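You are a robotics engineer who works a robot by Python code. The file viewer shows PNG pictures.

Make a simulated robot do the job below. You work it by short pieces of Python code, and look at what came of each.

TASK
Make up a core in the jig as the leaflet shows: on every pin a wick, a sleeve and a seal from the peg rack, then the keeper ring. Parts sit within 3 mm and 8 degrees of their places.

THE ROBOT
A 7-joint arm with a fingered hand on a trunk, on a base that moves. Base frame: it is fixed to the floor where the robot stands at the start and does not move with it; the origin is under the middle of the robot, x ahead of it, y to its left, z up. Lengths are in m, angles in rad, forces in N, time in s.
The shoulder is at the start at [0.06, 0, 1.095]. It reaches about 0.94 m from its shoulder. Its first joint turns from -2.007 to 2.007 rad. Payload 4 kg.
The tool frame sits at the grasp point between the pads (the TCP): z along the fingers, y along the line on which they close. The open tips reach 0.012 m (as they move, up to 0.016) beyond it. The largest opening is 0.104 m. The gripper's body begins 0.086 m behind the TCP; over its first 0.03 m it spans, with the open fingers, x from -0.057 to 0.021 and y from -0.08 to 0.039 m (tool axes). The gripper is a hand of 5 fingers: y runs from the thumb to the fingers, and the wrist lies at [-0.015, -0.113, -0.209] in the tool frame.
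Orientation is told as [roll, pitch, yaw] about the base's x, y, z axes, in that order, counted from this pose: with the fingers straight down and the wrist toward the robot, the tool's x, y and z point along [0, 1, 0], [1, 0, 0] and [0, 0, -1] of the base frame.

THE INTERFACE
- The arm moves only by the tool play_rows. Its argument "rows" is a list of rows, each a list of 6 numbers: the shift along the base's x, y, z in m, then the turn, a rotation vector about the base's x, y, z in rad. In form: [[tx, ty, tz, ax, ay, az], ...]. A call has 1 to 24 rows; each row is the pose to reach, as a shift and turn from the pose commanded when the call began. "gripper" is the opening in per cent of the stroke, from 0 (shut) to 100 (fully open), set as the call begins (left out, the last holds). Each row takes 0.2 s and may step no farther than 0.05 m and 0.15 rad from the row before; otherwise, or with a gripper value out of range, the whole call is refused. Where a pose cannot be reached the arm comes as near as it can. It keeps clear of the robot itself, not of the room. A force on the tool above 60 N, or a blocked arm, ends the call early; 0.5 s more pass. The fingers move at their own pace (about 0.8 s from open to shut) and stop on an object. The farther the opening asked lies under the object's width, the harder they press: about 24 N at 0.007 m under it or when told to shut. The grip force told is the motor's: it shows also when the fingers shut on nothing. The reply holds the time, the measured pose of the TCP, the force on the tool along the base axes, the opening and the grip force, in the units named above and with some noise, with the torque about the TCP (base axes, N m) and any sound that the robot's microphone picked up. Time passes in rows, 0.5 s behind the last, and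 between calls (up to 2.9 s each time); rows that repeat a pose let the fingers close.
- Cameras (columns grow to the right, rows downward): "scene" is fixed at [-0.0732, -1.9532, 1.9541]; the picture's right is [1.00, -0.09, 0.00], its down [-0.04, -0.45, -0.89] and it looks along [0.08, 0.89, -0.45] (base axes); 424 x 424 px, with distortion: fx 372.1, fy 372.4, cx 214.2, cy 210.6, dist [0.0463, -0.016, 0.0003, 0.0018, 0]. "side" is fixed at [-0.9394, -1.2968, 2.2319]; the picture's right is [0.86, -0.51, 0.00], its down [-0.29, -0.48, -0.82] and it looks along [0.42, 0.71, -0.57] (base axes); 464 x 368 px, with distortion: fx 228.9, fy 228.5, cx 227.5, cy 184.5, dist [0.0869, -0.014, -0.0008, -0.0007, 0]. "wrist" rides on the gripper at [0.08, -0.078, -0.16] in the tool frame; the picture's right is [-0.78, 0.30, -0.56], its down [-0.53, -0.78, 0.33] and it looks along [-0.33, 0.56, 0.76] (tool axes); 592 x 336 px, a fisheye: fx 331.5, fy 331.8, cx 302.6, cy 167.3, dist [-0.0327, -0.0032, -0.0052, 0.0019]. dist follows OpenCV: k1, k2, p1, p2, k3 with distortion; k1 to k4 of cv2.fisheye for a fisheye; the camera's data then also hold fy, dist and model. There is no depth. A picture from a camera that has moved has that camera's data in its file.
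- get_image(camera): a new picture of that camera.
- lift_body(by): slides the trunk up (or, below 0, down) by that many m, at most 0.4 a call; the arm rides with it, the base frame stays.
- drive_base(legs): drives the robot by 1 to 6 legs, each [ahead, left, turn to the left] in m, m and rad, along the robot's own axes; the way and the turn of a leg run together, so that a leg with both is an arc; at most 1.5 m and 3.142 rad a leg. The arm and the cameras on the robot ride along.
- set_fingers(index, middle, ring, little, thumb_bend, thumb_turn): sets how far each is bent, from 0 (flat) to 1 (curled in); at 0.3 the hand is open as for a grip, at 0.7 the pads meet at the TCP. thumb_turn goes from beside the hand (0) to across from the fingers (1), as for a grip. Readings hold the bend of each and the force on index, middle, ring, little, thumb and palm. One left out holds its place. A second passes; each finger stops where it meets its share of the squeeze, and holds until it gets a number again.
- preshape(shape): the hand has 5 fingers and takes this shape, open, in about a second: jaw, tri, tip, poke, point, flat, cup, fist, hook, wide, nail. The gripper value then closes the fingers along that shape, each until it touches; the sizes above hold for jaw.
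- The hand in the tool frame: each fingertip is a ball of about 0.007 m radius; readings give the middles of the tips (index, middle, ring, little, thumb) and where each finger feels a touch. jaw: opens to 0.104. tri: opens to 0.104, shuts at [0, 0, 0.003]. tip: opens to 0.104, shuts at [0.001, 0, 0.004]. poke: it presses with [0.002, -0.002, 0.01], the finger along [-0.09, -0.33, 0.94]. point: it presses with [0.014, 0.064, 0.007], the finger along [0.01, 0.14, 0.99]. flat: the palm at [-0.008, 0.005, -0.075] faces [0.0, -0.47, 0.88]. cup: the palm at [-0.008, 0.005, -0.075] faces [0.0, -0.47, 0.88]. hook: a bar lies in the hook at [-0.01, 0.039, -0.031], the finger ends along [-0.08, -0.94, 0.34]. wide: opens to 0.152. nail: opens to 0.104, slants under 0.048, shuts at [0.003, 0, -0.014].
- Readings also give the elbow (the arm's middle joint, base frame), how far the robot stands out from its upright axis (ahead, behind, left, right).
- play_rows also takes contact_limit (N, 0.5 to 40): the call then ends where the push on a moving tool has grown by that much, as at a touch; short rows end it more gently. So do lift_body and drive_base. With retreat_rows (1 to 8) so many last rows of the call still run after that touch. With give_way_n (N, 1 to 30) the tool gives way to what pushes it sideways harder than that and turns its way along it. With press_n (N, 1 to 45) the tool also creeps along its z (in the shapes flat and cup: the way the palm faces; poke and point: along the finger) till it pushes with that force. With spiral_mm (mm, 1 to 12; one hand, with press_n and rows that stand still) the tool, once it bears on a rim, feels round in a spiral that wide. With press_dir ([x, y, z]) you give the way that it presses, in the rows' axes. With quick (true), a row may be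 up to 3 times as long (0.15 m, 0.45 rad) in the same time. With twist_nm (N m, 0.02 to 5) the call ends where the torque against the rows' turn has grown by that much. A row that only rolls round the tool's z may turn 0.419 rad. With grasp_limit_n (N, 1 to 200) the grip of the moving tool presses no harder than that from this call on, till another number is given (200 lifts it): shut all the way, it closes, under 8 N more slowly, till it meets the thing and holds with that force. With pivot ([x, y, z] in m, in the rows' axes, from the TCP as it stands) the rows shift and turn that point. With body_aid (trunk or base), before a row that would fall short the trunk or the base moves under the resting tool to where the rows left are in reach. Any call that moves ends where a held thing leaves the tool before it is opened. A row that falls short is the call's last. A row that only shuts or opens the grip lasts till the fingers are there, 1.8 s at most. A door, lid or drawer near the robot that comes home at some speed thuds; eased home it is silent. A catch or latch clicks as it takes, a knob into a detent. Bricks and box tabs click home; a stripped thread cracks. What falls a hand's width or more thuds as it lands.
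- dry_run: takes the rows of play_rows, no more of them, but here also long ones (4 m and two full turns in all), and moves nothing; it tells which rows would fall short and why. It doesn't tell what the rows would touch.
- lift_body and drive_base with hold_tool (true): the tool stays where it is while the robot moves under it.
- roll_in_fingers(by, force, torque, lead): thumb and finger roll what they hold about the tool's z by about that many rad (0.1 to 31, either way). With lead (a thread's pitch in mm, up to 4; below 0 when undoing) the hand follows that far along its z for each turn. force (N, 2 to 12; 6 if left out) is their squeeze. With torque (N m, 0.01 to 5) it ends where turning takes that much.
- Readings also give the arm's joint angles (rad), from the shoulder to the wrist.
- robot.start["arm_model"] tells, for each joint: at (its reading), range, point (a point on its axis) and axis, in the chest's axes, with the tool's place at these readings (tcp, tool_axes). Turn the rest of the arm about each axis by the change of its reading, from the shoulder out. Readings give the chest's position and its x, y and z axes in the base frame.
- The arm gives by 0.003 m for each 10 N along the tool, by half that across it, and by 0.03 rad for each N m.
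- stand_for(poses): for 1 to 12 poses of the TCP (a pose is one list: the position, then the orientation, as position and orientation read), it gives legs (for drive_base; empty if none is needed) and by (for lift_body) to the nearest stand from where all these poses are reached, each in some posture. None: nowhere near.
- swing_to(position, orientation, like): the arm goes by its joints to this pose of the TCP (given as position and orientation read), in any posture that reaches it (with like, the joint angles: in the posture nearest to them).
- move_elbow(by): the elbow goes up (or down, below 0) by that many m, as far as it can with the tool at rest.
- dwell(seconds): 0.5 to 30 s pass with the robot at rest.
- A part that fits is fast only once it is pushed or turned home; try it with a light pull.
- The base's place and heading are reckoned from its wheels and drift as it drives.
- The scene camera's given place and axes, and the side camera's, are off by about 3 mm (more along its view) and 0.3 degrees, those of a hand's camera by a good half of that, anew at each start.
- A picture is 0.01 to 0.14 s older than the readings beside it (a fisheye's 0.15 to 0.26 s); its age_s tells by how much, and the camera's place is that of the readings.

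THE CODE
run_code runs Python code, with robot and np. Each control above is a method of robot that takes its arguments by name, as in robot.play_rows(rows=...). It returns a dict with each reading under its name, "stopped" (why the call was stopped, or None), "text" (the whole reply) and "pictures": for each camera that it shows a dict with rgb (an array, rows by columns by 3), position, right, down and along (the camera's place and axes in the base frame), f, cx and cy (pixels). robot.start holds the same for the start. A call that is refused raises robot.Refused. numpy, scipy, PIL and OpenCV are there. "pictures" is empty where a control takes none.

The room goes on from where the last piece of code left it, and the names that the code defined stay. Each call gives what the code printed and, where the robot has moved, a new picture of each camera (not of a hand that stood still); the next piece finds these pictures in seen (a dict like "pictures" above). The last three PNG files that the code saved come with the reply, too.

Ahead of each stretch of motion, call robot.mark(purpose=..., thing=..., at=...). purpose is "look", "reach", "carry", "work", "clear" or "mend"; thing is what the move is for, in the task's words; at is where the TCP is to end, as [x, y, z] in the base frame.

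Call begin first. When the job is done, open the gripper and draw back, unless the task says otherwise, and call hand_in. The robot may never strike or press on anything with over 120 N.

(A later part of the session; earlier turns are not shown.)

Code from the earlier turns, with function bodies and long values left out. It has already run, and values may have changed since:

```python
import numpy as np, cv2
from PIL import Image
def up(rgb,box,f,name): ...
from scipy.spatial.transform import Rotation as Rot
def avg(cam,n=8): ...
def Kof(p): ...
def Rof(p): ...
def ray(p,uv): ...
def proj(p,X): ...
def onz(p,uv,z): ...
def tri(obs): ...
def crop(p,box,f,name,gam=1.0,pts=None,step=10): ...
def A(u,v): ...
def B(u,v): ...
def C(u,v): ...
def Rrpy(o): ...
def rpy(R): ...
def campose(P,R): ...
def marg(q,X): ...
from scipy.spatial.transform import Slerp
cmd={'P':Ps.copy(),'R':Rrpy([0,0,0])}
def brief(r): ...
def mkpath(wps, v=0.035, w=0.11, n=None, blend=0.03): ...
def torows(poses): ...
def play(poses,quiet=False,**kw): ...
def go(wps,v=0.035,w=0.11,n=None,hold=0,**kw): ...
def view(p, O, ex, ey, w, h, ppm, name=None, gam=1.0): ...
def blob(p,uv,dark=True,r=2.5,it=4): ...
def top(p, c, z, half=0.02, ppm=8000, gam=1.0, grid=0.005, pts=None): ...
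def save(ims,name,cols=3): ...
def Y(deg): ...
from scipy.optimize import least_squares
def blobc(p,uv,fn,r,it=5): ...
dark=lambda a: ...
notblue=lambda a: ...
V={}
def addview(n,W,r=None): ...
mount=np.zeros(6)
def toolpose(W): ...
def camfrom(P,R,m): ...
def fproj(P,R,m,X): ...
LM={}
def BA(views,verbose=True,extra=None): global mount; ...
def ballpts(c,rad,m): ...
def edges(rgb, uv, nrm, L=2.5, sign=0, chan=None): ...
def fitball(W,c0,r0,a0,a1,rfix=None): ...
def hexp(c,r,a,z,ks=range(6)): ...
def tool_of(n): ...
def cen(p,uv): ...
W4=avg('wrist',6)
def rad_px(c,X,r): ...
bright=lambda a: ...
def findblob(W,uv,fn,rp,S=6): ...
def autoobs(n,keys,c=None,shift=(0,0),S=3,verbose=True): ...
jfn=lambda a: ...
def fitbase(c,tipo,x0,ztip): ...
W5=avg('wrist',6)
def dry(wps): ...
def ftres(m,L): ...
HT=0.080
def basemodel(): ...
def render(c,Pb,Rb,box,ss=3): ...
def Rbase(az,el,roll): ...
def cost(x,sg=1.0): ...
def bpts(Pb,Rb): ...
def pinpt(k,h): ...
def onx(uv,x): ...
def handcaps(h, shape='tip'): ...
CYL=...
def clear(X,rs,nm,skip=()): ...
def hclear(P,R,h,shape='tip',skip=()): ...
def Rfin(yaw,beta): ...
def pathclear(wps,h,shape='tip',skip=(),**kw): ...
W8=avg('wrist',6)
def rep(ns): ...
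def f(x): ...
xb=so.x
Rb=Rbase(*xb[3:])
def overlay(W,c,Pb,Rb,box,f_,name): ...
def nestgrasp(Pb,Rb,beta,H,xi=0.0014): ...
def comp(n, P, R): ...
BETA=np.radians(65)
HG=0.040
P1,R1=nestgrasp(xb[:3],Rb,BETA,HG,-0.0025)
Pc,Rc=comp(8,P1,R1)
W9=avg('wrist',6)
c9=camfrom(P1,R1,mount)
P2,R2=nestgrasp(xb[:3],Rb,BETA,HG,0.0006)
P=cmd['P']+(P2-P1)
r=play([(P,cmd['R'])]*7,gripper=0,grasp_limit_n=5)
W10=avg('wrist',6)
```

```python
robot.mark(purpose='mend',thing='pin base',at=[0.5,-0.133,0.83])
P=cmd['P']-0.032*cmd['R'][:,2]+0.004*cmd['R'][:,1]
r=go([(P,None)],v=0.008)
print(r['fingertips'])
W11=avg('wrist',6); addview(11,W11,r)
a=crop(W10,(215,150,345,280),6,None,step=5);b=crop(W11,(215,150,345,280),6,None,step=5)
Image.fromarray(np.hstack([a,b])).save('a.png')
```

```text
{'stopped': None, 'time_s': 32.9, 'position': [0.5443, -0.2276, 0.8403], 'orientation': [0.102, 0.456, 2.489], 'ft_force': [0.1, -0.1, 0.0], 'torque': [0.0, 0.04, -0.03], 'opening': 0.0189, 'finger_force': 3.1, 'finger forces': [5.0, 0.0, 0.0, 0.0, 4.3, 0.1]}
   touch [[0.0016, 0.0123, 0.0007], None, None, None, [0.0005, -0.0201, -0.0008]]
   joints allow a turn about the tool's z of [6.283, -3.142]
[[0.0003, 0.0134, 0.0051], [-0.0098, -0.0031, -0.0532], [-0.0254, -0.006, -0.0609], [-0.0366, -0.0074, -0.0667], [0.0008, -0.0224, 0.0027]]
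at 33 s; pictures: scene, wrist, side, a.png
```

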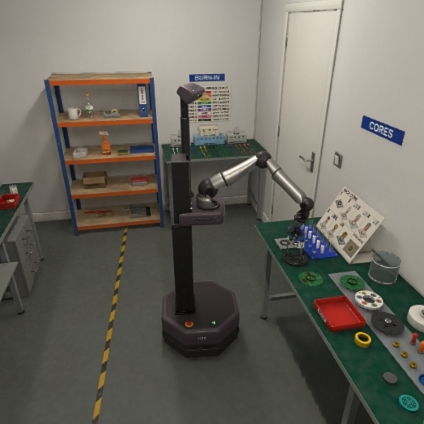

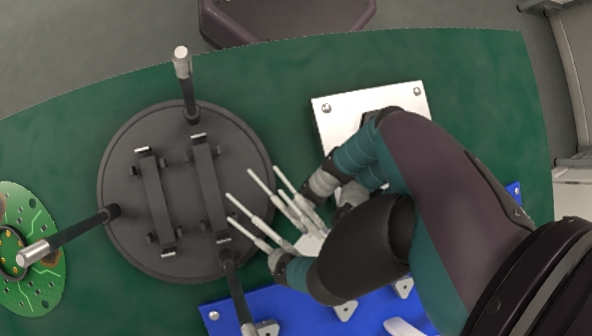

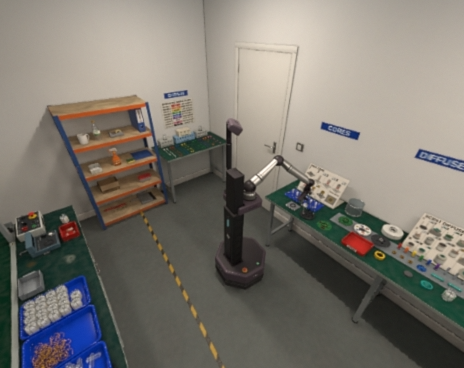

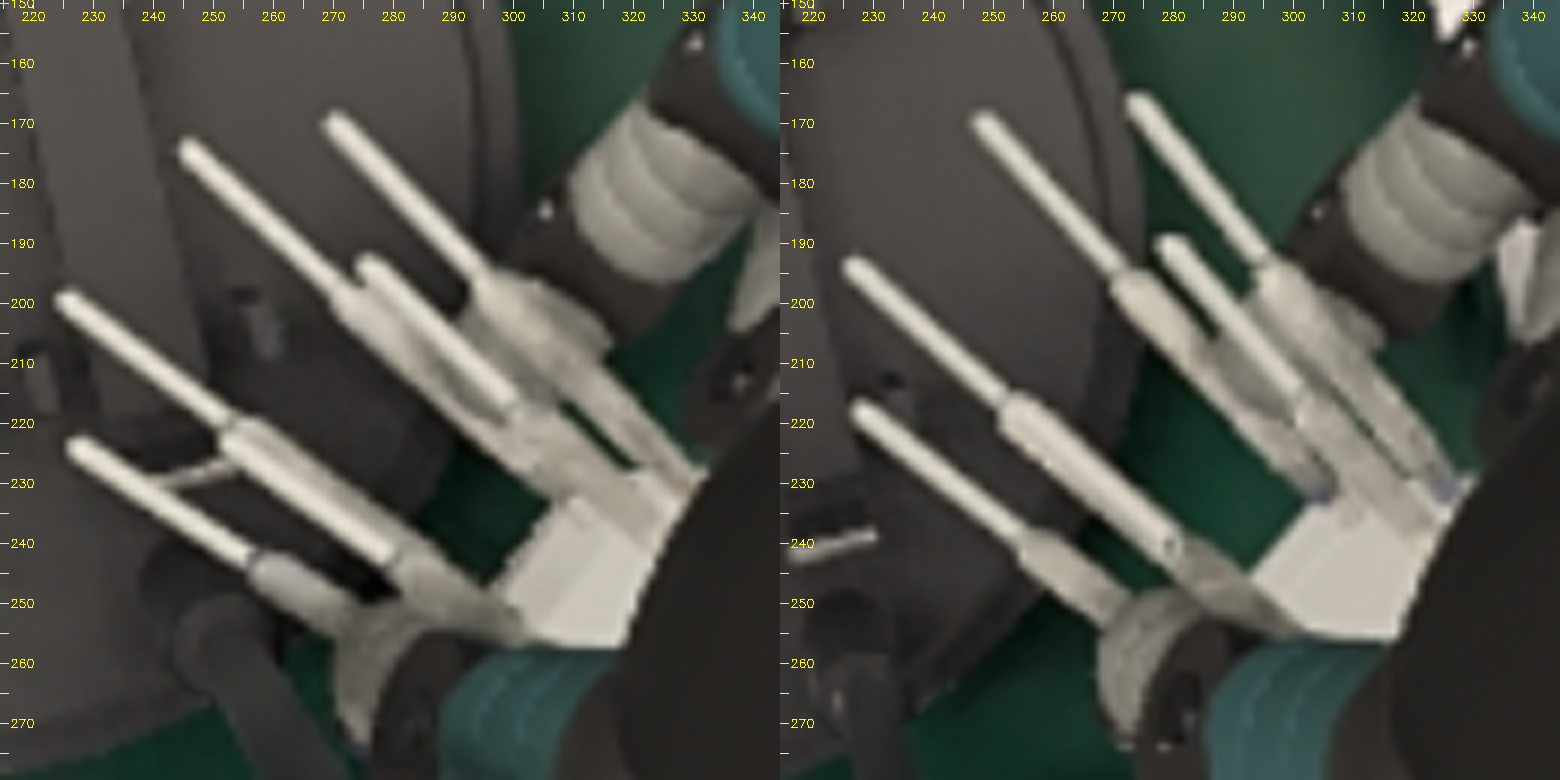

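```python
def inhand_mask(extra=()):
    m=np.zeros((336,592),np.uint8)
    for pl in extra: cv2.fillPoly(m,[np.array(pl,np.int32)],1)
    return m
def pinlines(c,Pb,Rb,hs,rad):
    out=[]
    for k in range(6):
        X=np.array([pinpt(k,h) for h in hs])@Rb.T+Pb; uv=proj(c,X); u2=proj(c,X+1e-4*Rb[:,2]); t=u2-uv; t/=np.linalg.norm(t,axis=1)[:,None]
        w=rad/np.linalg.norm(X-c['position'],axis=1)*331.6
        out.append((uv,np.c_[-t[:,1],t[:,0]],w,t))
    return out
def fitpins(c,rgb,Pb,Rb,mask=None,prior=None,its=(2.5,1.5,1.0,1.0),show=None,thick=True):
    hs=np.r_[np.arange(0.014,HT-0.031,0.003) if thick else [],np.arange(HT-0.023,HT-0.002,0.002)]
    x=np.r_[np.zeros(6),0.0018,0.001]
    def pose(x): return Pb+x[:3],Rot.from_rotvec(x[3:6]).as_matrix()@Rb
    def geom(x):
        P_,R_=pose(x); rad=np.where(hs<HT-0.0274,x[6],x[7]); L=pinlines(c,P_,R_,hs,rad); pts=[];ns=[];own=[]
        for k,(uv,n_,w,t) in enumerate(L):
            pts+=[uv+n_*w[:,None],uv-n_*w[:,None]];ns+=[n_,-n_];own+=[k]*(2*len(hs))
        T=pinlines(c,P_,R_,np.array([HT-0.001]),x[7])
        for k,(uv,n_,w,t) in enumerate(T): pts.append(uv+t*w[:,None]); ns.append(t); own.append(k)
        return np.vstack(pts),np.vstack(ns),np.array(own)
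    for Ls in its:
        p,n_,own=geom(x); P_,R_=pose(x)
        hh=np.arange(0.005,HT,0.0007); LL=pinlines(c,P_,R_,hh,np.where(hh<HT-0.0274,0.0018,0.001)); ok=np.ones(len(p),bool)
        for k,(uv,_,w,_) in enumerate(LL):
            d=(np.linalg.norm((p+n_*0.8)[:,None]-uv[None],axis=2)-w[None]).min(1); ok&=(own==k)|(d>1.6)
        if mask is not None: ok&=mask[np.clip(p[:,1],0,335).astype(int),np.clip(p[:,0],0,591).astype(int)]==0
        e,st=edges(rgb,p,n_,Ls,-1,chan=lambda a:a[...,0]); ok&=st>12
        wt=np.where(np.arange(len(p))>=len(p)-6,2.5,1.0)
        def f(x):
            p,_,_=geom(x); r_=(((p-e)*n_).sum(1)*wt)[ok]/0.3
            r_=np.r_[r_,(x[6]-0.0018)/2e-4,(x[7]-0.001)/2e-4]
            return r_ if prior is None else np.r_[r_,prior(*pose(x))]
        so=least_squares(f,x,x_scale=[1e-3]*3+[.02]*3+[1e-4]*2,loss='soft_l1'); x=so.x
    cov=np.linalg.inv(so.jac.T@so.jac); print('n',ok.sum(),'tips',ok[-6:].sum(),'rms px',round(np.sqrt(np.mean(so.fun**2))*.3,2),'radii',np.round(x[6:]*1e3,2),'sd',np.round(np.sqrt(np.diag(cov))[:6]*1e3,2))
    if show: crop(rgb,show[0],show[1],show[2],pts=geom(x)[0][ok],step=5)
    return pose(x)
ct=camfrom(np.zeros(3),np.eye(3),mount)
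Pbt=R2.T@(xb[:3]-P2); Rbt=R2.T@Rb
t11={0:(274,166.8),1:(248.3,169.7),2:(227,194),3:(228,218),5:(279.5,190.5)}
def f(x):
    R_=Rot.from_rotvec(x[3:]).as_matrix()@Rbt; P_=lambda ks,h:np.array([pinpt(k,h) for k in ks])@R_.T+x[:3]
    return np.r_[(proj(ct,P_(list(t11),HT-0.001))-list(t11.values())).ravel(),0.5*(proj(ct,P_([0,1,3,4],HT-0.0274))-[(296.5,194.5),(272,196.5),(256.5,240),(280.5,241)]).ravel(),0.3*(proj(ct,P_([0,1],0.011))-[(325.5,231.5),(304.5,231)]).ravel()]
so=least_squares(f,np.r_[Pbt,0,0,0],x_scale=[.003]*3+[.08]*3); print(np.round(so.fun,1)); Pbt=so.x[:3]; Rbt=Rot.from_rotvec(so.x[3:]).as_matrix()@Rbt
print(Pbt,Rbt,'cage centre',Pbt+Rbt[:,2]*0.04)
HM=inhand_mask([[(265,250),(283,245),(300,253),(320,253),(328,225),(360,200),(360,300),(265,300)],[(288,203),(296,188),(320,195),(318,212),(300,222),(286,218)],[(290,248),(308,227),(332,225),(320,256)]])
Pbt,Rbt=fitpins(ct,W11['rgb'],Pbt,Rbt,HM,show=((215,150,345,280),8,'a.png'))
print(Pbt,Rbt,'cage centre',Pbt+Rbt[:,2]*0.04)
```

```text
[-0.2  0.4 -0.3  0.2 -0.3 -0.7  0.5 -0.7 -0.3 -0.   0.3  0.4  0.2  0.   0.1  0.7  0.9  0.9  0.1 -0.5 -0.4 -0.4]
[-0.0325 -0.0019  0.0231] [[-0.1914  0.4147  0.8896]
 [ 0.8872  0.4608 -0.0239]
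 [-0.4199  0.7846 -0.4561]] cage centre [ 0.0031 -0.0028  0.0049]
n 145 tips 2 rms px 0.18 radii [2.27 1.1 ] sd [0.45 0.33 0.36 2.92 8.02 4.9 ]
[-0.0276  0.0026  0.0275] [[-0.1776  0.5224  0.834 ]
 [ 0.884   0.457  -0.098 ]
 [-0.4324  0.7198 -0.543 ]] cage centre [ 0.0057 -0.0013  0.0058]
at 33 s; pictures: a.png
```

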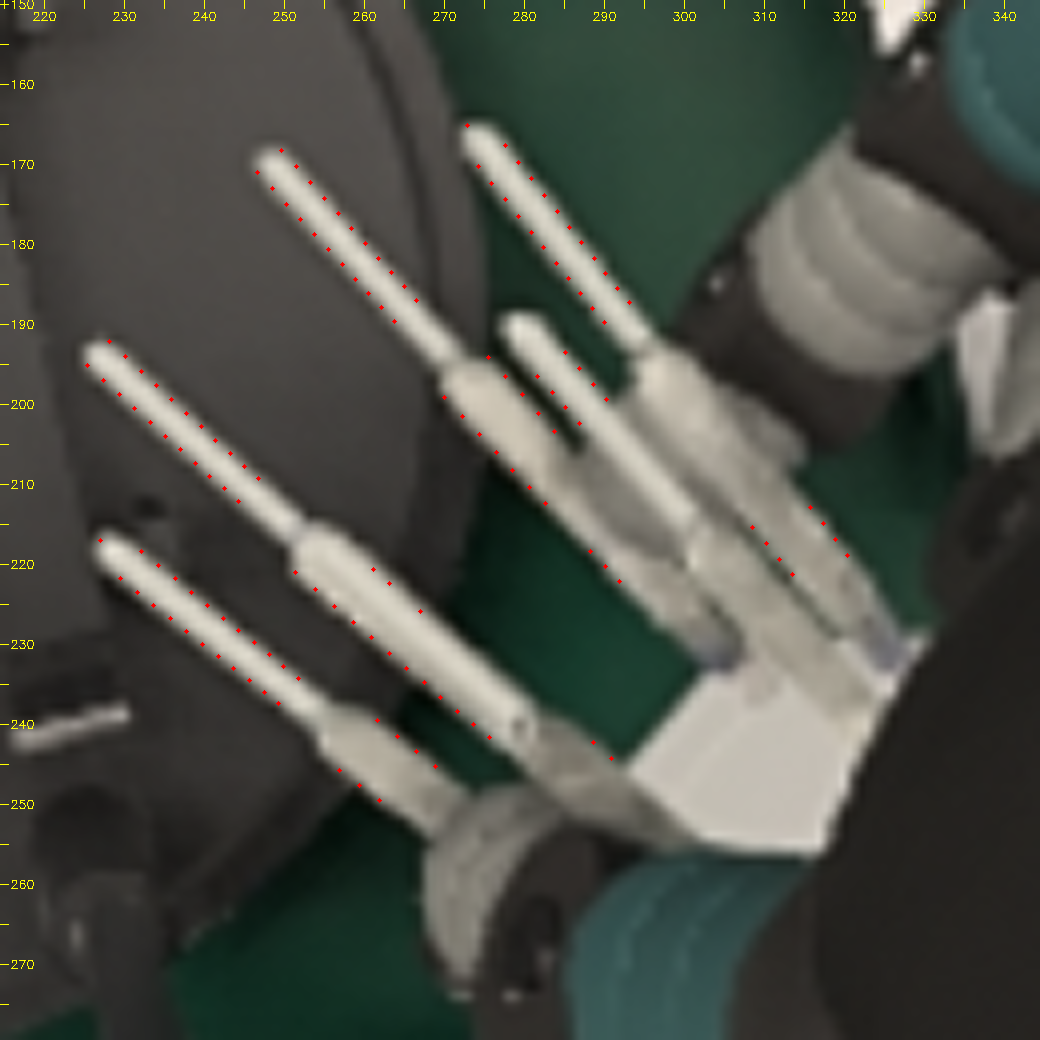

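```python
RP=0.0176; HT=0.0805; BM=basemodel()
def fitpins(c,rgb,Pb,Rb,mask=None,prior=None,its=(2.0,1.5,1.2,1.0),show=None,skiptips=(),quiet=False):
    hs=np.r_[np.arange(0.016,HT-0.031,0.003),np.arange(HT-0.023,HT-0.003,0.002)]
    x=np.r_[np.zeros(6),0.0017,0.0023,0.0011]
    def radf(h,x): return np.where(h<HT-0.0274,x[6]+(x[7]-x[6])*(h-0.01)/0.043,x[8])
    def pose(x): return Pb+x[:3],Rot.from_rotvec(x[3:6]).as_matrix()@Rb
    def geom(x):
        P_,R_=pose(x); L=pinlines(c,P_,R_,hs,radf(hs,x)); pts=[];ns=[];own=[]
        for k,(uv,n_,w,t) in enumerate(L):
            pts+=[uv+n_*w[:,None],uv-n_*w[:,None]];ns+=[n_,-n_];own+=[k]*(2*len(hs))
        T=pinlines(c,P_,R_,np.array([HT-0.001]),0.001)
        for k,(uv,n_,w,t) in enumerate(T): pts.append(uv+t*w[:,None]); ns.append(t); own.append(k)
        return np.vstack(pts),np.vstack(ns),np.array(own)
    for Ls in its:
        p,n_,own=geom(x); P_,R_=pose(x)
        hh=np.arange(0.005,HT-0.001,0.0007); LL=pinlines(c,P_,R_,hh,radf(hh,x)); ok=np.ones(len(p),bool)
        for k,(uv,_,w,_) in enumerate(LL):
            d=(np.linalg.norm((p+n_*0.8)[:,None]-uv[None],axis=2)-w[None]).min(1); ok&=(own==k)|(d>1.6)
        if mask is not None: ok&=mask[np.clip(p[:,1],0,335).astype(int),np.clip(p[:,0],0,591).astype(int)]==0
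        e,st=edges(rgb,p,n_,Ls,0); e2,st2=edges(rgb,p[-6:],n_[-6:],3.5,0); e[-6:]=e2; st[-6:]=st2; ok&=st>12
        for k in skiptips: ok[-6+k]=False
        wt=np.where(np.arange(len(p))>=len(p)-6,3.0,np.where(np.r_[np.tile(hs,12),[1]*6]<HT-0.0274,0.6,1.0))
        def f(x):
            p,_,_=geom(x); r_=(((p-e)*n_).sum(1)*wt)[ok]/0.3
            r_=np.r_[r_,(x[6:]-[0.0017,0.0023,0.0011])/2e-4]
            return r_ if prior is None else np.r_[r_,prior(*pose(x))]
        so=least_squares(f,x,x_scale=[1e-3]*3+[.02]*3+[1e-4]*3,loss='soft_l1',f_scale=1.5); x=so.x
    cov=np.linalg.inv(so.jac.T@so.jac)
    if not quiet: print('n',ok.sum(),'tips',np.round((((geom(x)[0]-e)*n_).sum(1))[-6:][ok[-6:]],1),'rms px',round(np.sqrt(np.mean(so.fun**2))*.3,2),'radii',np.round(x[6:]*1e3,2),'sd',np.round(np.sqrt(np.diag(cov))[:6]*1e3,2))
    if show: crop(rgb,show[0],show[1],show[2],pts=geom(x)[0][ok],step=5)
    return pose(x)
Rz=lambda a:Rot.from_euler('z',a).as_matrix()
u0=np.mean([LM['u1'],LM['u4']],0); P5=np.r_[u0[:2],0.777]
m5=inhand_mask([[(232,205),(288,205),(288,266),(232,266)],[(326,237),(360,200),(360,300),(310,300)]])
p,R_=fitpins(V[5]['c'],W5['rgb'],P5,Rz(-0.0166),m5); print('W5',p-P5,R_[:,2],p+R_[:,2]*HT)
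p,R_=fitpins(V[4]['c'],W4['rgb'],P5,Rz(-0.0166),inhand_mask([[(205,226),(250,226),(250,277),(205,277)]])); print('W4',p-P5,R_[:,2],p+R_[:,2]*HT)
p,R_=fitpins(V[8]['c'],W8['rgb'],xb[:3],Rb,inhand_mask([[(266,250),(283,240),(330,235),(330,300),(266,300)]])); print('W8',p,R_[:,2],xb[:3],Rb[:,2])
so=least_squares(f,np.r_[Pbt,0,0,0],x_scale=[.003]*3+[.08]*3); Pbt=so.x[:3]; Rbt=Rot.from_rotvec(so.x[3:]).as_matrix()@Rbt; print(Pbt,Rbt[:,2],Pbt+Rbt[:,2]*0.04)
Pbt,Rbt=fitpins(ct,W11['rgb'],Pbt,Rbt,HM,show=((215,150,345,280),8,'a.png'))
print(Pbt,Rbt,'cage centre',Pbt+Rbt[:,2]*0.04)
```

```text
n 108 tips [-0.   0.5 -0.3] rms px 0.31 radii [2.4  2.31 1.18] sd [0.65 0.13 0.25 2.05 9.32 2.42]
W5 [ 0.0037 -0.0001 -0.0022] [-0.0213  0.0004  0.9998] [ 0.6182 -0.3621  0.8552]
n 152 tips [ 0.5 -0.1 -0.2  0.1] rms px 0.24 radii [2.17 2.3  1.18] sd [ 0.68  0.31  0.47  4.82 10.39  3.  ]
W4 [ 0.0054 -0.0025 -0.0018] [-0.0568  0.027   0.998 ] [ 0.617  -0.3624  0.8556]
n 160 tips [-0.3  0.2  0.1 -0.  -0. ] rms px 0.29 radii [1.9  2.4  1.11] sd [0.13 0.13 0.49 2.88 3.29 1.92]
W8 [ 0.5848 -0.2204  0.7878] [-0.6948 -0.551   0.4621] [ 0.5844 -0.2216  0.793 ] [-0.7014 -0.5425  0.4622]
[-0.0335 -0.0013  0.0245] [ 0.891  -0.0219 -0.4535] [ 0.0022 -0.0022  0.0064]
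n 129 tips [-0.5  0.1  0.1 -0.1  0.1] rms px 0.3 radii [1.64 2.34 1.12] sd [0.13 0.22 0.31 1.91 2.92 2.6 ]
[-0.0342 -0.0013  0.0242] [[-0.1895  0.4036  0.8951]
 [ 0.8859  0.4635 -0.0214]
 [-0.4235  0.7889 -0.4453]] cage centre [ 0.0016 -0.0021  0.0064]
at 33 s; pictures: a.png
```

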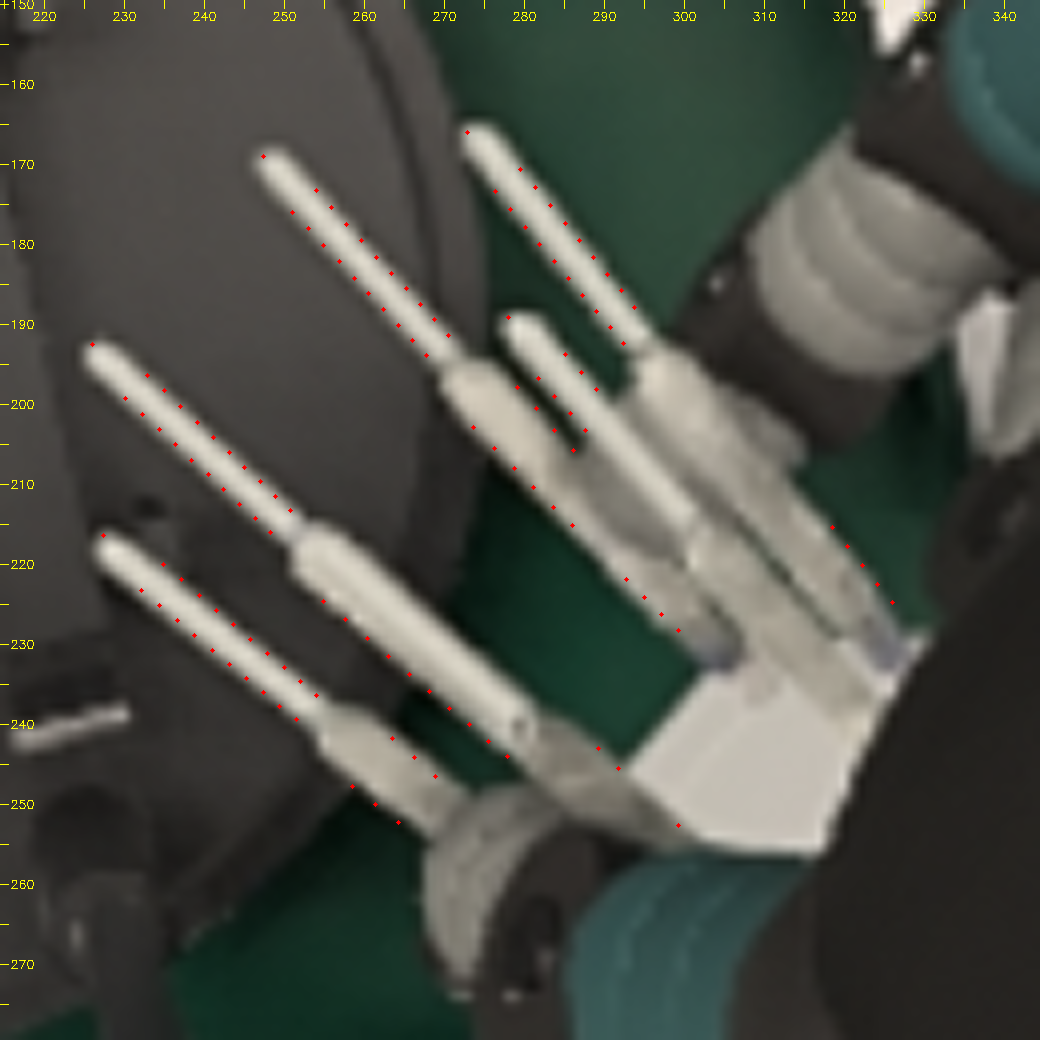

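```python
RP=0.0173; BM=basemodel()
def fingerprior(r):
    f_=np.array(r['fingertips']); mid=(f_[0]+f_[4])/2
    def pr(P_,R_):
        n_=R_@np.array([np.cos(np.pi/6),np.sin(np.pi/6),0]); x_=R_@np.array([np.cos(2*np.pi/3),np.sin(2*np.pi/3),0])
        return np.array([((mid-P_)@n_+0.0005)/0.0004,((mid-P_)@x_-0.0012)/0.0005])
    return pr
Pbt,Rbt=fitpins(ct,W11['rgb'],Pbt,Rbt,HM); print(Pbt,Rbt[:,2],fingerprior(r)(Pbt,Rbt)*[.4,.5])
# socket: outer top edge, inner floor/top edges in view 7, 0
ZJ=0.7875
def socket_edges(x,c):
    cx,cy,a,ri,ro,hw=x; pts=[];ns=[]
    for k in range(6):
        n_=np.array([np.cos(a+k*np.pi/3),np.sin(a+k*np.pi/3),0]); t=np.array([-n_[1],n_[0],0]); facing=(c['position']-np.array([cx,cy,ZJ])-n_*ro)@n_>0; facing_i=(c['position']-np.array([cx,cy,ZJ])-n_*ri)@n_<0
        for rr,z,sg in((ro,ZJ if facing else ZJ+hw,1),(ri,ZJ if facing_i else ZJ+hw,-1)):
            X=np.array([cx,cy,z])+n_*rr+np.outer(np.linspace(-.008,.008,7),t); uv=proj(c,X); d=proj(c,X+1e-4*t)-uv; nn=np.c_[-d[:,1],d[:,0]]; nn/=np.linalg.norm(nn,axis=1)[:,None]
            nn*=np.sign(((proj(c,X+sg*1e-4*n_)-uv)*nn).sum(1))[:,None]; pts.append(uv); ns.append(nn)
    return np.vstack(pts),np.vstack(ns)
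xs=np.array([0.4998,-0.1337,np.radians(7.05),0.0195,0.026,0.004])
for Ls in(2.5,1.2,1.0):
    E=[]
    for n in(7,0):
        p,nn=socket_edges(xs,V[n]['c']); e,st=edges(V[n]['W']['rgb'],p,nn,Ls,1); E.append((n,e,nn,st>10))
    so=least_squares(lambda x:np.concatenate([((socket_edges(x,V[n]['c'])[0]-e)*nn).sum(1)[ok] for n,e,nn,ok in E]),xs,x_scale=1e-3,loss='soft_l1',f_scale=.3); xs=so.x
print(xs,np.degrees(xs[2]),np.std(so.fun))
JC=xs[:2].copy(); JA=xs[2]
def toolfor(Pb_,Rb_,Pt,Rt): R=Rb_@Rt.T; return Pb_-R@Pt,R
Rbd=Rz(JA+np.radians(150))
Ph,Rh=toolfor(np.r_[JC,ZJ+0.016],Rbd,Pbt,Rbt); print(Ph,np.degrees(rpy(Rh)))
print(hclear(Ph-[0,0,0.016],Rh,0.018)[:3])
Rm=Slerp([0,1],Rot.from_matrix([cmd['R'],Rh]))([0.1,0.55,0.92]).as_matrix()
wp=[(cmd['P']+[-0.012,0.022,0.016],Rm[0]),([0.515,-0.165,0.872],Rm[1]),(Ph+[0.002,-0.004,0.018],Rm[2]),(Ph,Rh)]
print(pathclear(wp,0.02))
BP=np.array([pinpt(k,h) for k in range(6) for h in np.linspace(0,HT,9)]+[pinpt(k,0)*1.2 for k in range(6)])
print(min(clear((BP@Rbt.T+Pbt)@R.T+P,np.full(len(BP),0.002),['b']*len(BP))[0] for P,R in mkpath(wp,v=0.006,w=0.04)))
dry(wp+[(Ph-[0,0,0.016],Rh)])
```

```text
n 123 tips [-0.5  0.1  0.1 -0.1  0. ] rms px 0.28 radii [1.65 2.32 1.1 ] sd [0.12 0.22 0.31 1.89 2.79 2.57]
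[-0.0334 -0.0025  0.0217] [ 0.8946 -0.0224 -0.4462] [-0.6852 -1.913 ]
[ 0.4998 -0.1338  0.1179  0.0193  0.026   0.0061] 6.754163144613557 0.25494307160303364
[ 0.4961 -0.1296  0.843 ] [  63.4916    1.2828 -175.6118]
[(-0.2, 'jig', 'curl'), (14.3, 'table', 'curl'), (49.4, 'w0', 'wrist')]
(15.8, 'jig', 'curl', 32, 33)
(10.0, 'jig', 'b')
every row is in reach
at 33 s; pictures: scene, wrist, side
```

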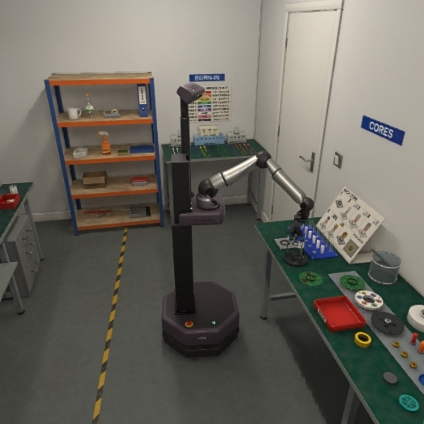

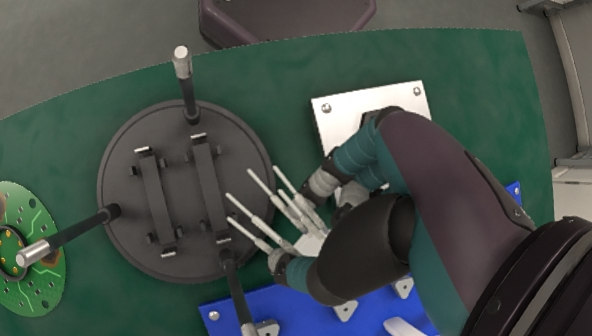

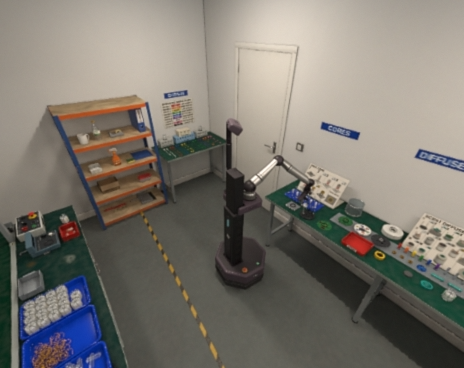

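```python
robot.mark(purpose='carry',thing='pin base',at=[float(x) for x in Ph-[0,0,0.016]])
wp=[(P+np.array([0.0012,0.0005,0]),R) for P,R in wp]
r=go(wp,v=0.02,w=0.11)
print(r['fingertips'],r['joint angles'])
W12=avg('wrist',6); addview(12,W12,r)
c12=camfrom(np.array(r['position']),Rrpy(r['orientation']),mount)
crop(W12,(0,0,592,336),2.6,'a.png',pts=proj(c12,list(LM.values())),step=20)
crop(W12,(215,140,395,320),6,'b.png',pts=np.vstack([socket_edges(xs,c12)[0],proj(ct,bpts(Pbt,Rbt))]),step=5)
```

```text
{'stopped': None, 'time_s': 35.9, 'position': [0.4969, -0.1299, 0.8451], 'orientation': [1.109, 0.013, -3.058], 'ft_force': [0.3, 0.3, -1.0], 'torque': [-0.01, -0.01, 0.03], 'opening': 0.0204, 'finger_force': 2.9, 'finger forces': [4.8, 0.1, 0.1, 0.0, 4.2, 0.0]}
   touch [[0.001, 0.0117, 0.0008], None, None, None, [0.0003, -0.0204, -0.001]]
   joints allow a turn about the tool's z of [2.967, -0.349]
[[0.0009, 0.0134, 0.0042], [-0.0098, -0.0031, -0.0532], [-0.0254, -0.006, -0.0609], [-0.0366, -0.0074, -0.0667], [0.0, -0.0229, 0.0027]] [-0.794, 1.808, -1.386, 1.279, -2.58, -1.557, -0.024]
at 36 s; pictures: scene, wrist, side, a.png, b.png
```

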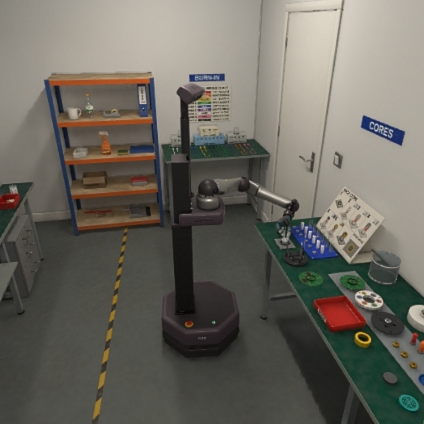

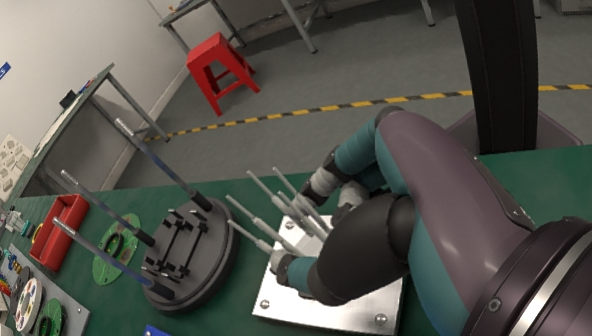

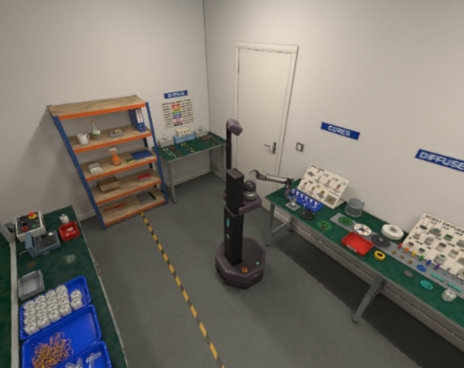

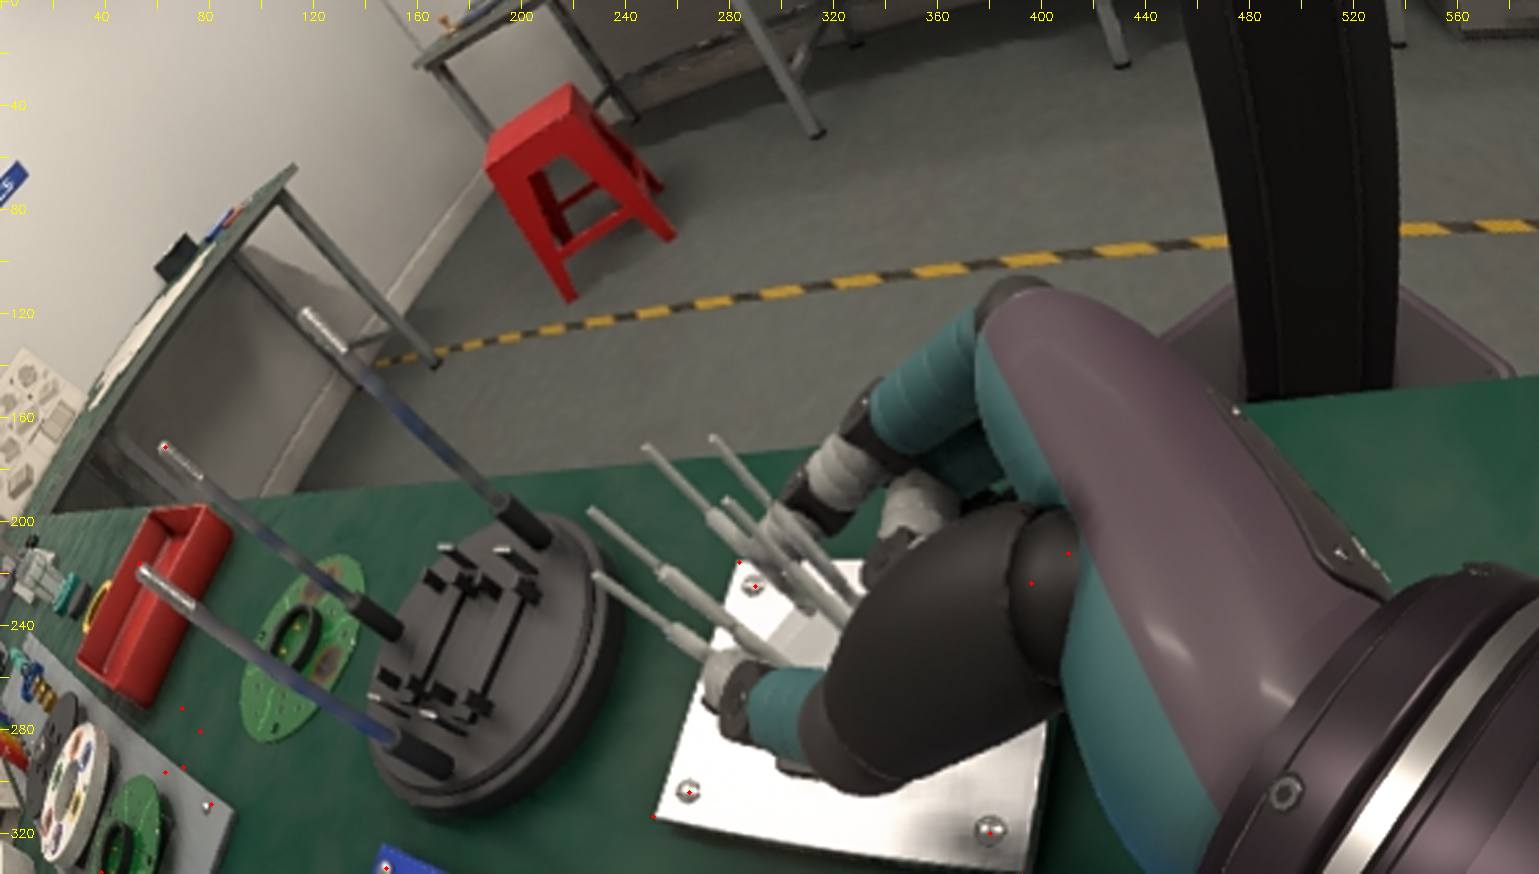

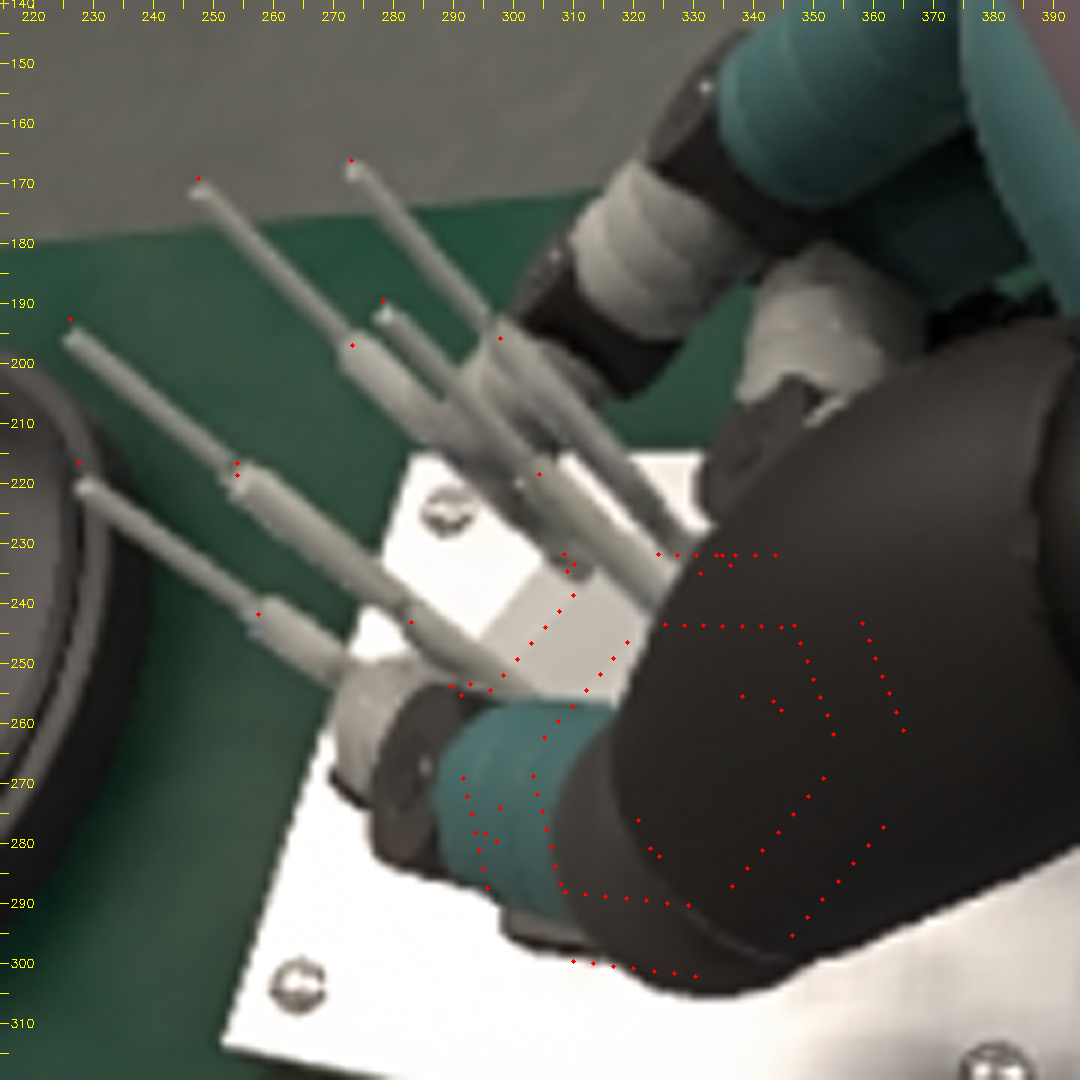

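```python
def priorpose(n):
    P,R=toolpose(V[n]['W']); r=V[n]['r']
    if r is None: return P,R
    R2_=Rrpy(r['orientation']); return (P+np.array(r['position']))/2, Rot.from_rotvec(0.5*Rot.from_matrix(R2_@R.T).as_rotvec()).as_matrix()@R
def BA(views,verbose=False,extra=None):
    global mount
    names=sorted({k for n in views for k in V[n]['obs'] if sum(k in V[j]['obs'] for j in views)>=2})
    for k in names:
        if k not in LM: LM[k]=tri([(V[n]['W'],V[n]['obs'][k]) for n in views if k in V[n]['obs']])[0]
    idx={k:i for i,k in enumerate(names)}; nv=len(views)
    base=[priorpose(n) for n in views]
    x0=np.r_[mount,np.zeros(6*nv),np.concatenate([LM[k] for k in names])]
    KS={n:[k for k in V[n]['obs'] if k in idx] for n in views}; OB={n:np.array([V[n]['obs'][k] for k in KS[n]]) for n in views}
    def f(x,split=False):
        m=x[:6]; L=x[6+6*nv:].reshape(-1,3); res=[m[:3]/0.0025,m[3:]/0.004]; out={}
        for j,n in enumerate(views):
            d=x[6+6*j:12+6*j]; P=base[j][0]+d[:3]; R=Rot.from_rotvec(d[3:]).as_matrix()@base[j][1]
            e=fproj(P,R,m,L[[idx[k] for k in KS[n]]])-OB[n]
            res+=[d[:3]/0.0008,d[3:]/0.002,e.ravel()/0.2]
            if split: out[n]=(P,R,d,dict(zip(KS[n],np.round(e,1).tolist())))
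        if extra: res.append(extra(m,{k:L[i] for k,i in idx.items()}))
        return out if split else np.concatenate(res)
    so=least_squares(f,x0,x_scale=0.001,loss='soft_l1',f_scale=2.0,max_nfev=25)
    mount=so.x[:6]; out=f(so.x,True)
    for k,i in idx.items(): LM[k]=so.x[6+6*nv:].reshape(-1,3)[i]
    for n in views:
        P,R,d,e=out[n]; V[n]['P'],V[n]['R']=P,R; V[n]['c']=dict(camfrom(P,R,mount),rgb=V[n]['W']['rgb'])
        if verbose is True or (verbose and n in verbose): print(n,np.round(d*1000,1),e)
    print('mount',np.round(mount*1000,2),'cost',round(so.cost,1))
V[12]['obs'].update(jc2=np.array([282.9,215.1]),jc1=np.array([251.3,313.7]),jFR=np.array([289.2,224.5]),jBR=np.array([264.1,303.6]),jBL=np.array([380.3,318.7]),p1=np.array([55.6,219.3]),p3=np.array([63.2,171.6]))
a=crop(W12,(365,305,405,336),14,None,step=5,pts=[V[12]['obs']['jBL']]); b=crop(W12,(45,205,85,236),14,None,step=5,pts=[V[12]['obs']['p1']]); Image.fromarray(np.hstack([a,b])).save('b.png')
V[9]['obs'].update(jc2=np.array([332.7,78.6]),jFR=np.array([348.5,88.6]),jFL=np.array([439,75]),jc3=np.array([443.8,63.8]))
autoobs(9,['rFR','s4'],c=c9,shift=(1,1.5))
del V[1]['obs']['g2']
VS=[0,1,2,3,4,5,7,8,9,12]
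BA(VS,verbose=[9,12],extra=ftres); rep([9,12])
print({k:np.round(v,4) for k,v in LM.items() if k[0] in 'jp'})
ct=camfrom(np.zeros(3),np.eye(3),mount)
HM2=inhand_mask([[(265,250),(283,240),(300,250),(320,250),(328,222),(360,200),(360,300),(265,300)],[(286,203),(296,188),(320,195),(318,214),(300,222),(284,218)],[(275,240),(283,212),(335,212),(320,256)]])
Pbt,Rbt=fitpins(ct,W12['rgb'],Pbt+[0,-0.0005,0],Rbt,HM2,show=((215,150,345,280),8,'a.png'),its=(2.5,2,1.5,1.2,1))
print(Pbt,Rbt[:,2],fingerprior(r)(Pbt,Rbt)*[.4,.5])
Pw=V[12]['P']+V[12]['R']@Pbt; Rw=V[12]['R']@Rbt
JC=np.mean([LM[k] for k in('jc0','jc1','jc2','jc3','jBR','jFR','jBL','jFL')],0); print('JC',JC)
print('base',Pw,'axis',Rw[:,2],'yaw',np.degrees(np.arctan2(Rw[1,0],Rw[0,0])),'ray',(Pw-V[12]['c']['position']))
```

```text
rFR [0.  0.8]; s4 [0.1 0.3]; 
9 [-0.6  0.6 -0.3  0.   0.6 -0.6] {'jc2': [0.1, 0.0], 'jFR': [0.2, 0.2], 'jFL': [0.1, -0.1], 'jc3': [-0.2, -0.1], 'rFR': [-0.1, -0.1], 's4': [-0.0, 0.0]}
12 [ 0.4  1.3  0.4  0.8 -0.7 -2.6] {'jc2': [0.2, 0.2], 'jc1': [-0.3, -0.3], 'jFR': [0.3, -0.1], 'jBR': [0.1, -0.1], 'jBL': [-0.1, 0.1], 'p1': [-0.5, 0.0], 'p3': [0.1, 0.1]}
mount [ 1.35 -0.45  0.97  4.16  4.07 -0.68] cost 132.2
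9 est-pic [-0.1  1.9 -0.7] est-cmd [-1.1 -2.1  0.7] [-4.   8.8  8.3] est-read [-1.1 -0.7  0.1] max px 0.2
12 est-pic [0.1 2.8 0.3] est-cmd [ 0.2 -1.   2.5] [-1.1  7.2  5.7] est-read [ 0.7 -0.2  0.4] max px 0.5
{'jBR': array([ 0.5404, -0.1749,  0.7886]), 'jc1': array([ 0.5513, -0.1832,  0.7881]), 'jFR': array([ 0.4707, -0.1835,  0.7886]), 'jc2': array([ 0.4626, -0.1945,  0.7881]), 'jBL': array([ 0.5292, -0.085 ,  0.7885]), 'jc0': array([ 0.5382, -0.074 ,  0.7882]), 'jc3': array([ 0.4495, -0.0858,  0.7882]), 'jFL': array([ 0.4599, -0.0941,  0.7884]), 'p1': array([ 0.5668, -0.2714,  0.9271]), 'p3': array([ 0.5251, -0.3466,  0.9275])}
n 103 tips [-0.1  0.1  0.  -0.2  0.1] rms px 0.26 radii [1.81 2.45 1.08] sd [0.1  0.22 0.33 2.49 2.83 2.6 ]
[-0.0342 -0.0006  0.0206] [ 0.8981 -0.0598 -0.4357] [-1.301  -1.4373]
JC [ 0.5002 -0.1344  0.7883]
base [ 0.4991 -0.1332  0.8057] axis [ 0.0454 -0.0067  0.9989] yaw 157.0952270478264 ray [-0.0657 -0.1159 -0.1831]
at 36 s; pictures: b.png, a.png
```

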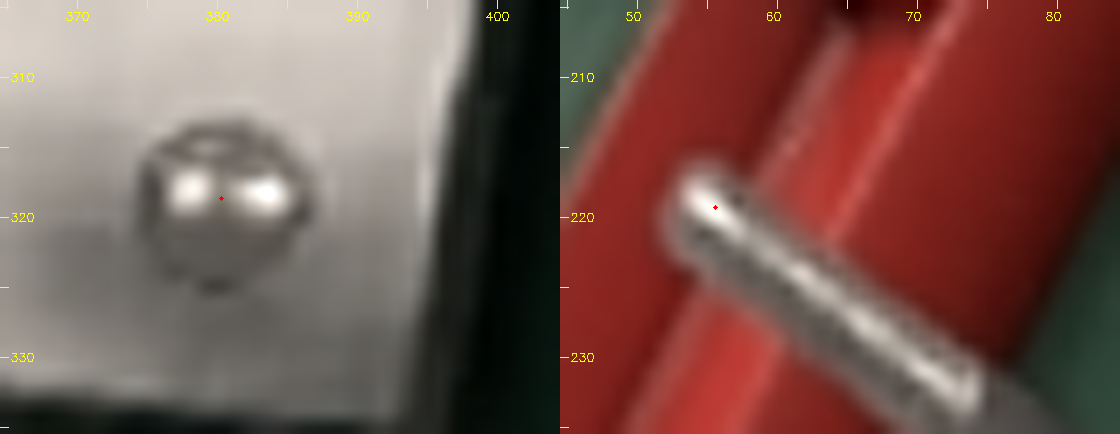

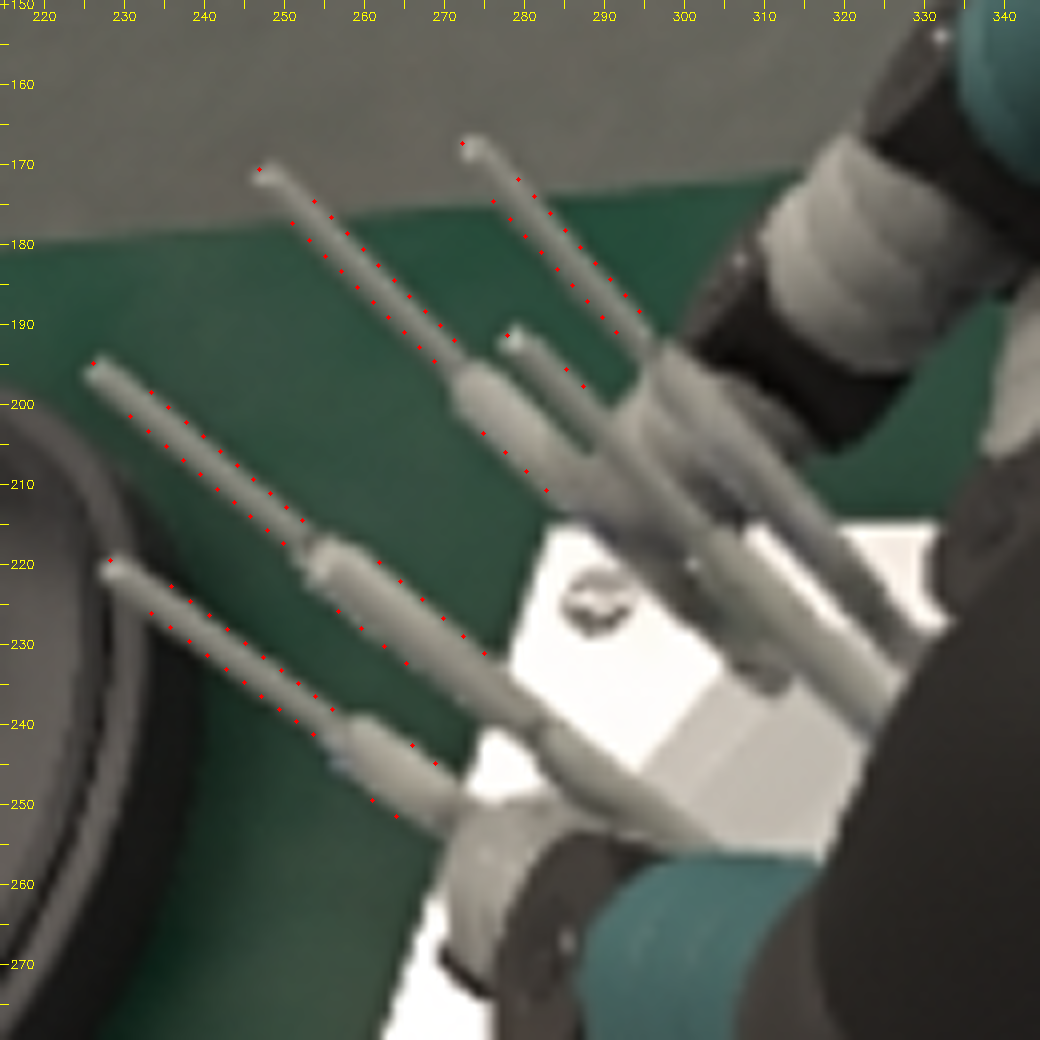

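```python
ZJ=0.7880; JA=np.radians(6.85)
Rbd=Rz(JA+np.radians(150))
Pa,Ra=comp(12,*toolfor(np.r_[JC[:2],ZJ+0.009],Rbd,Pbt,Rbt))
ps=mkpath([(Pa,Ra)],n=3)+[(Pa-[0,0,d],Ra) for d in np.arange(0.0012,0.0105,0.0012)]
r=play(ps,contact_limit=1.5)
print('target z at floor',Pa[2]-0.009,'cmd',cmd['P'],r['fingertips'])
W13=avg('wrist',6); addview(13,W13,r)
c13=camfrom(*priorpose(13),mount)
crop(W13,(215,150,415,336),6,'a.png',pts=np.vstack([proj(c13,list(LM.values())),proj(ct,bpts(Pbt,Rbt))]),step=5)
```

```text
{'stopped': "stopped in row 8: the force on the tool changed by as much as was asked; the commanded pose now lies on the row's line, as far along as the tool got", 'time_s': 38.0, 'position': [0.4971, -0.1321, 0.8323], 'orientation': [1.118, 0.05, -3.066], 'ft_force': [0.8, 0.2, 0.9], 'torque': [0.0, -0.02, 0.0], 'opening': 0.0204, 'finger_force': 3.1, 'finger forces': [5.2, 0.0, 0.1, 0.0, 4.3, 0.0]}
   touch [[0.0012, 0.0123, 0.0002], None, None, None, [0.0004, -0.0199, -0.0012]]
   joints allow a turn about the tool's z of [2.967, -0.175]
   stopped in row 8 the force on the tool changed by as much as was asked; the commanded pose now lies on the row's line, as far along as the tool got
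target z at floor 0.8251027122234192 cmd [ 0.4971 -0.1321  0.8323] [[0.0009, 0.0134, 0.0042], [-0.0098, -0.0031, -0.0532], [-0.0254, -0.006, -0.0609], [-0.0366, -0.0074, -0.0667], [0.0, -0.0229, 0.0027]]
at 38 s; pictures: scene, wrist, side, a.png
```

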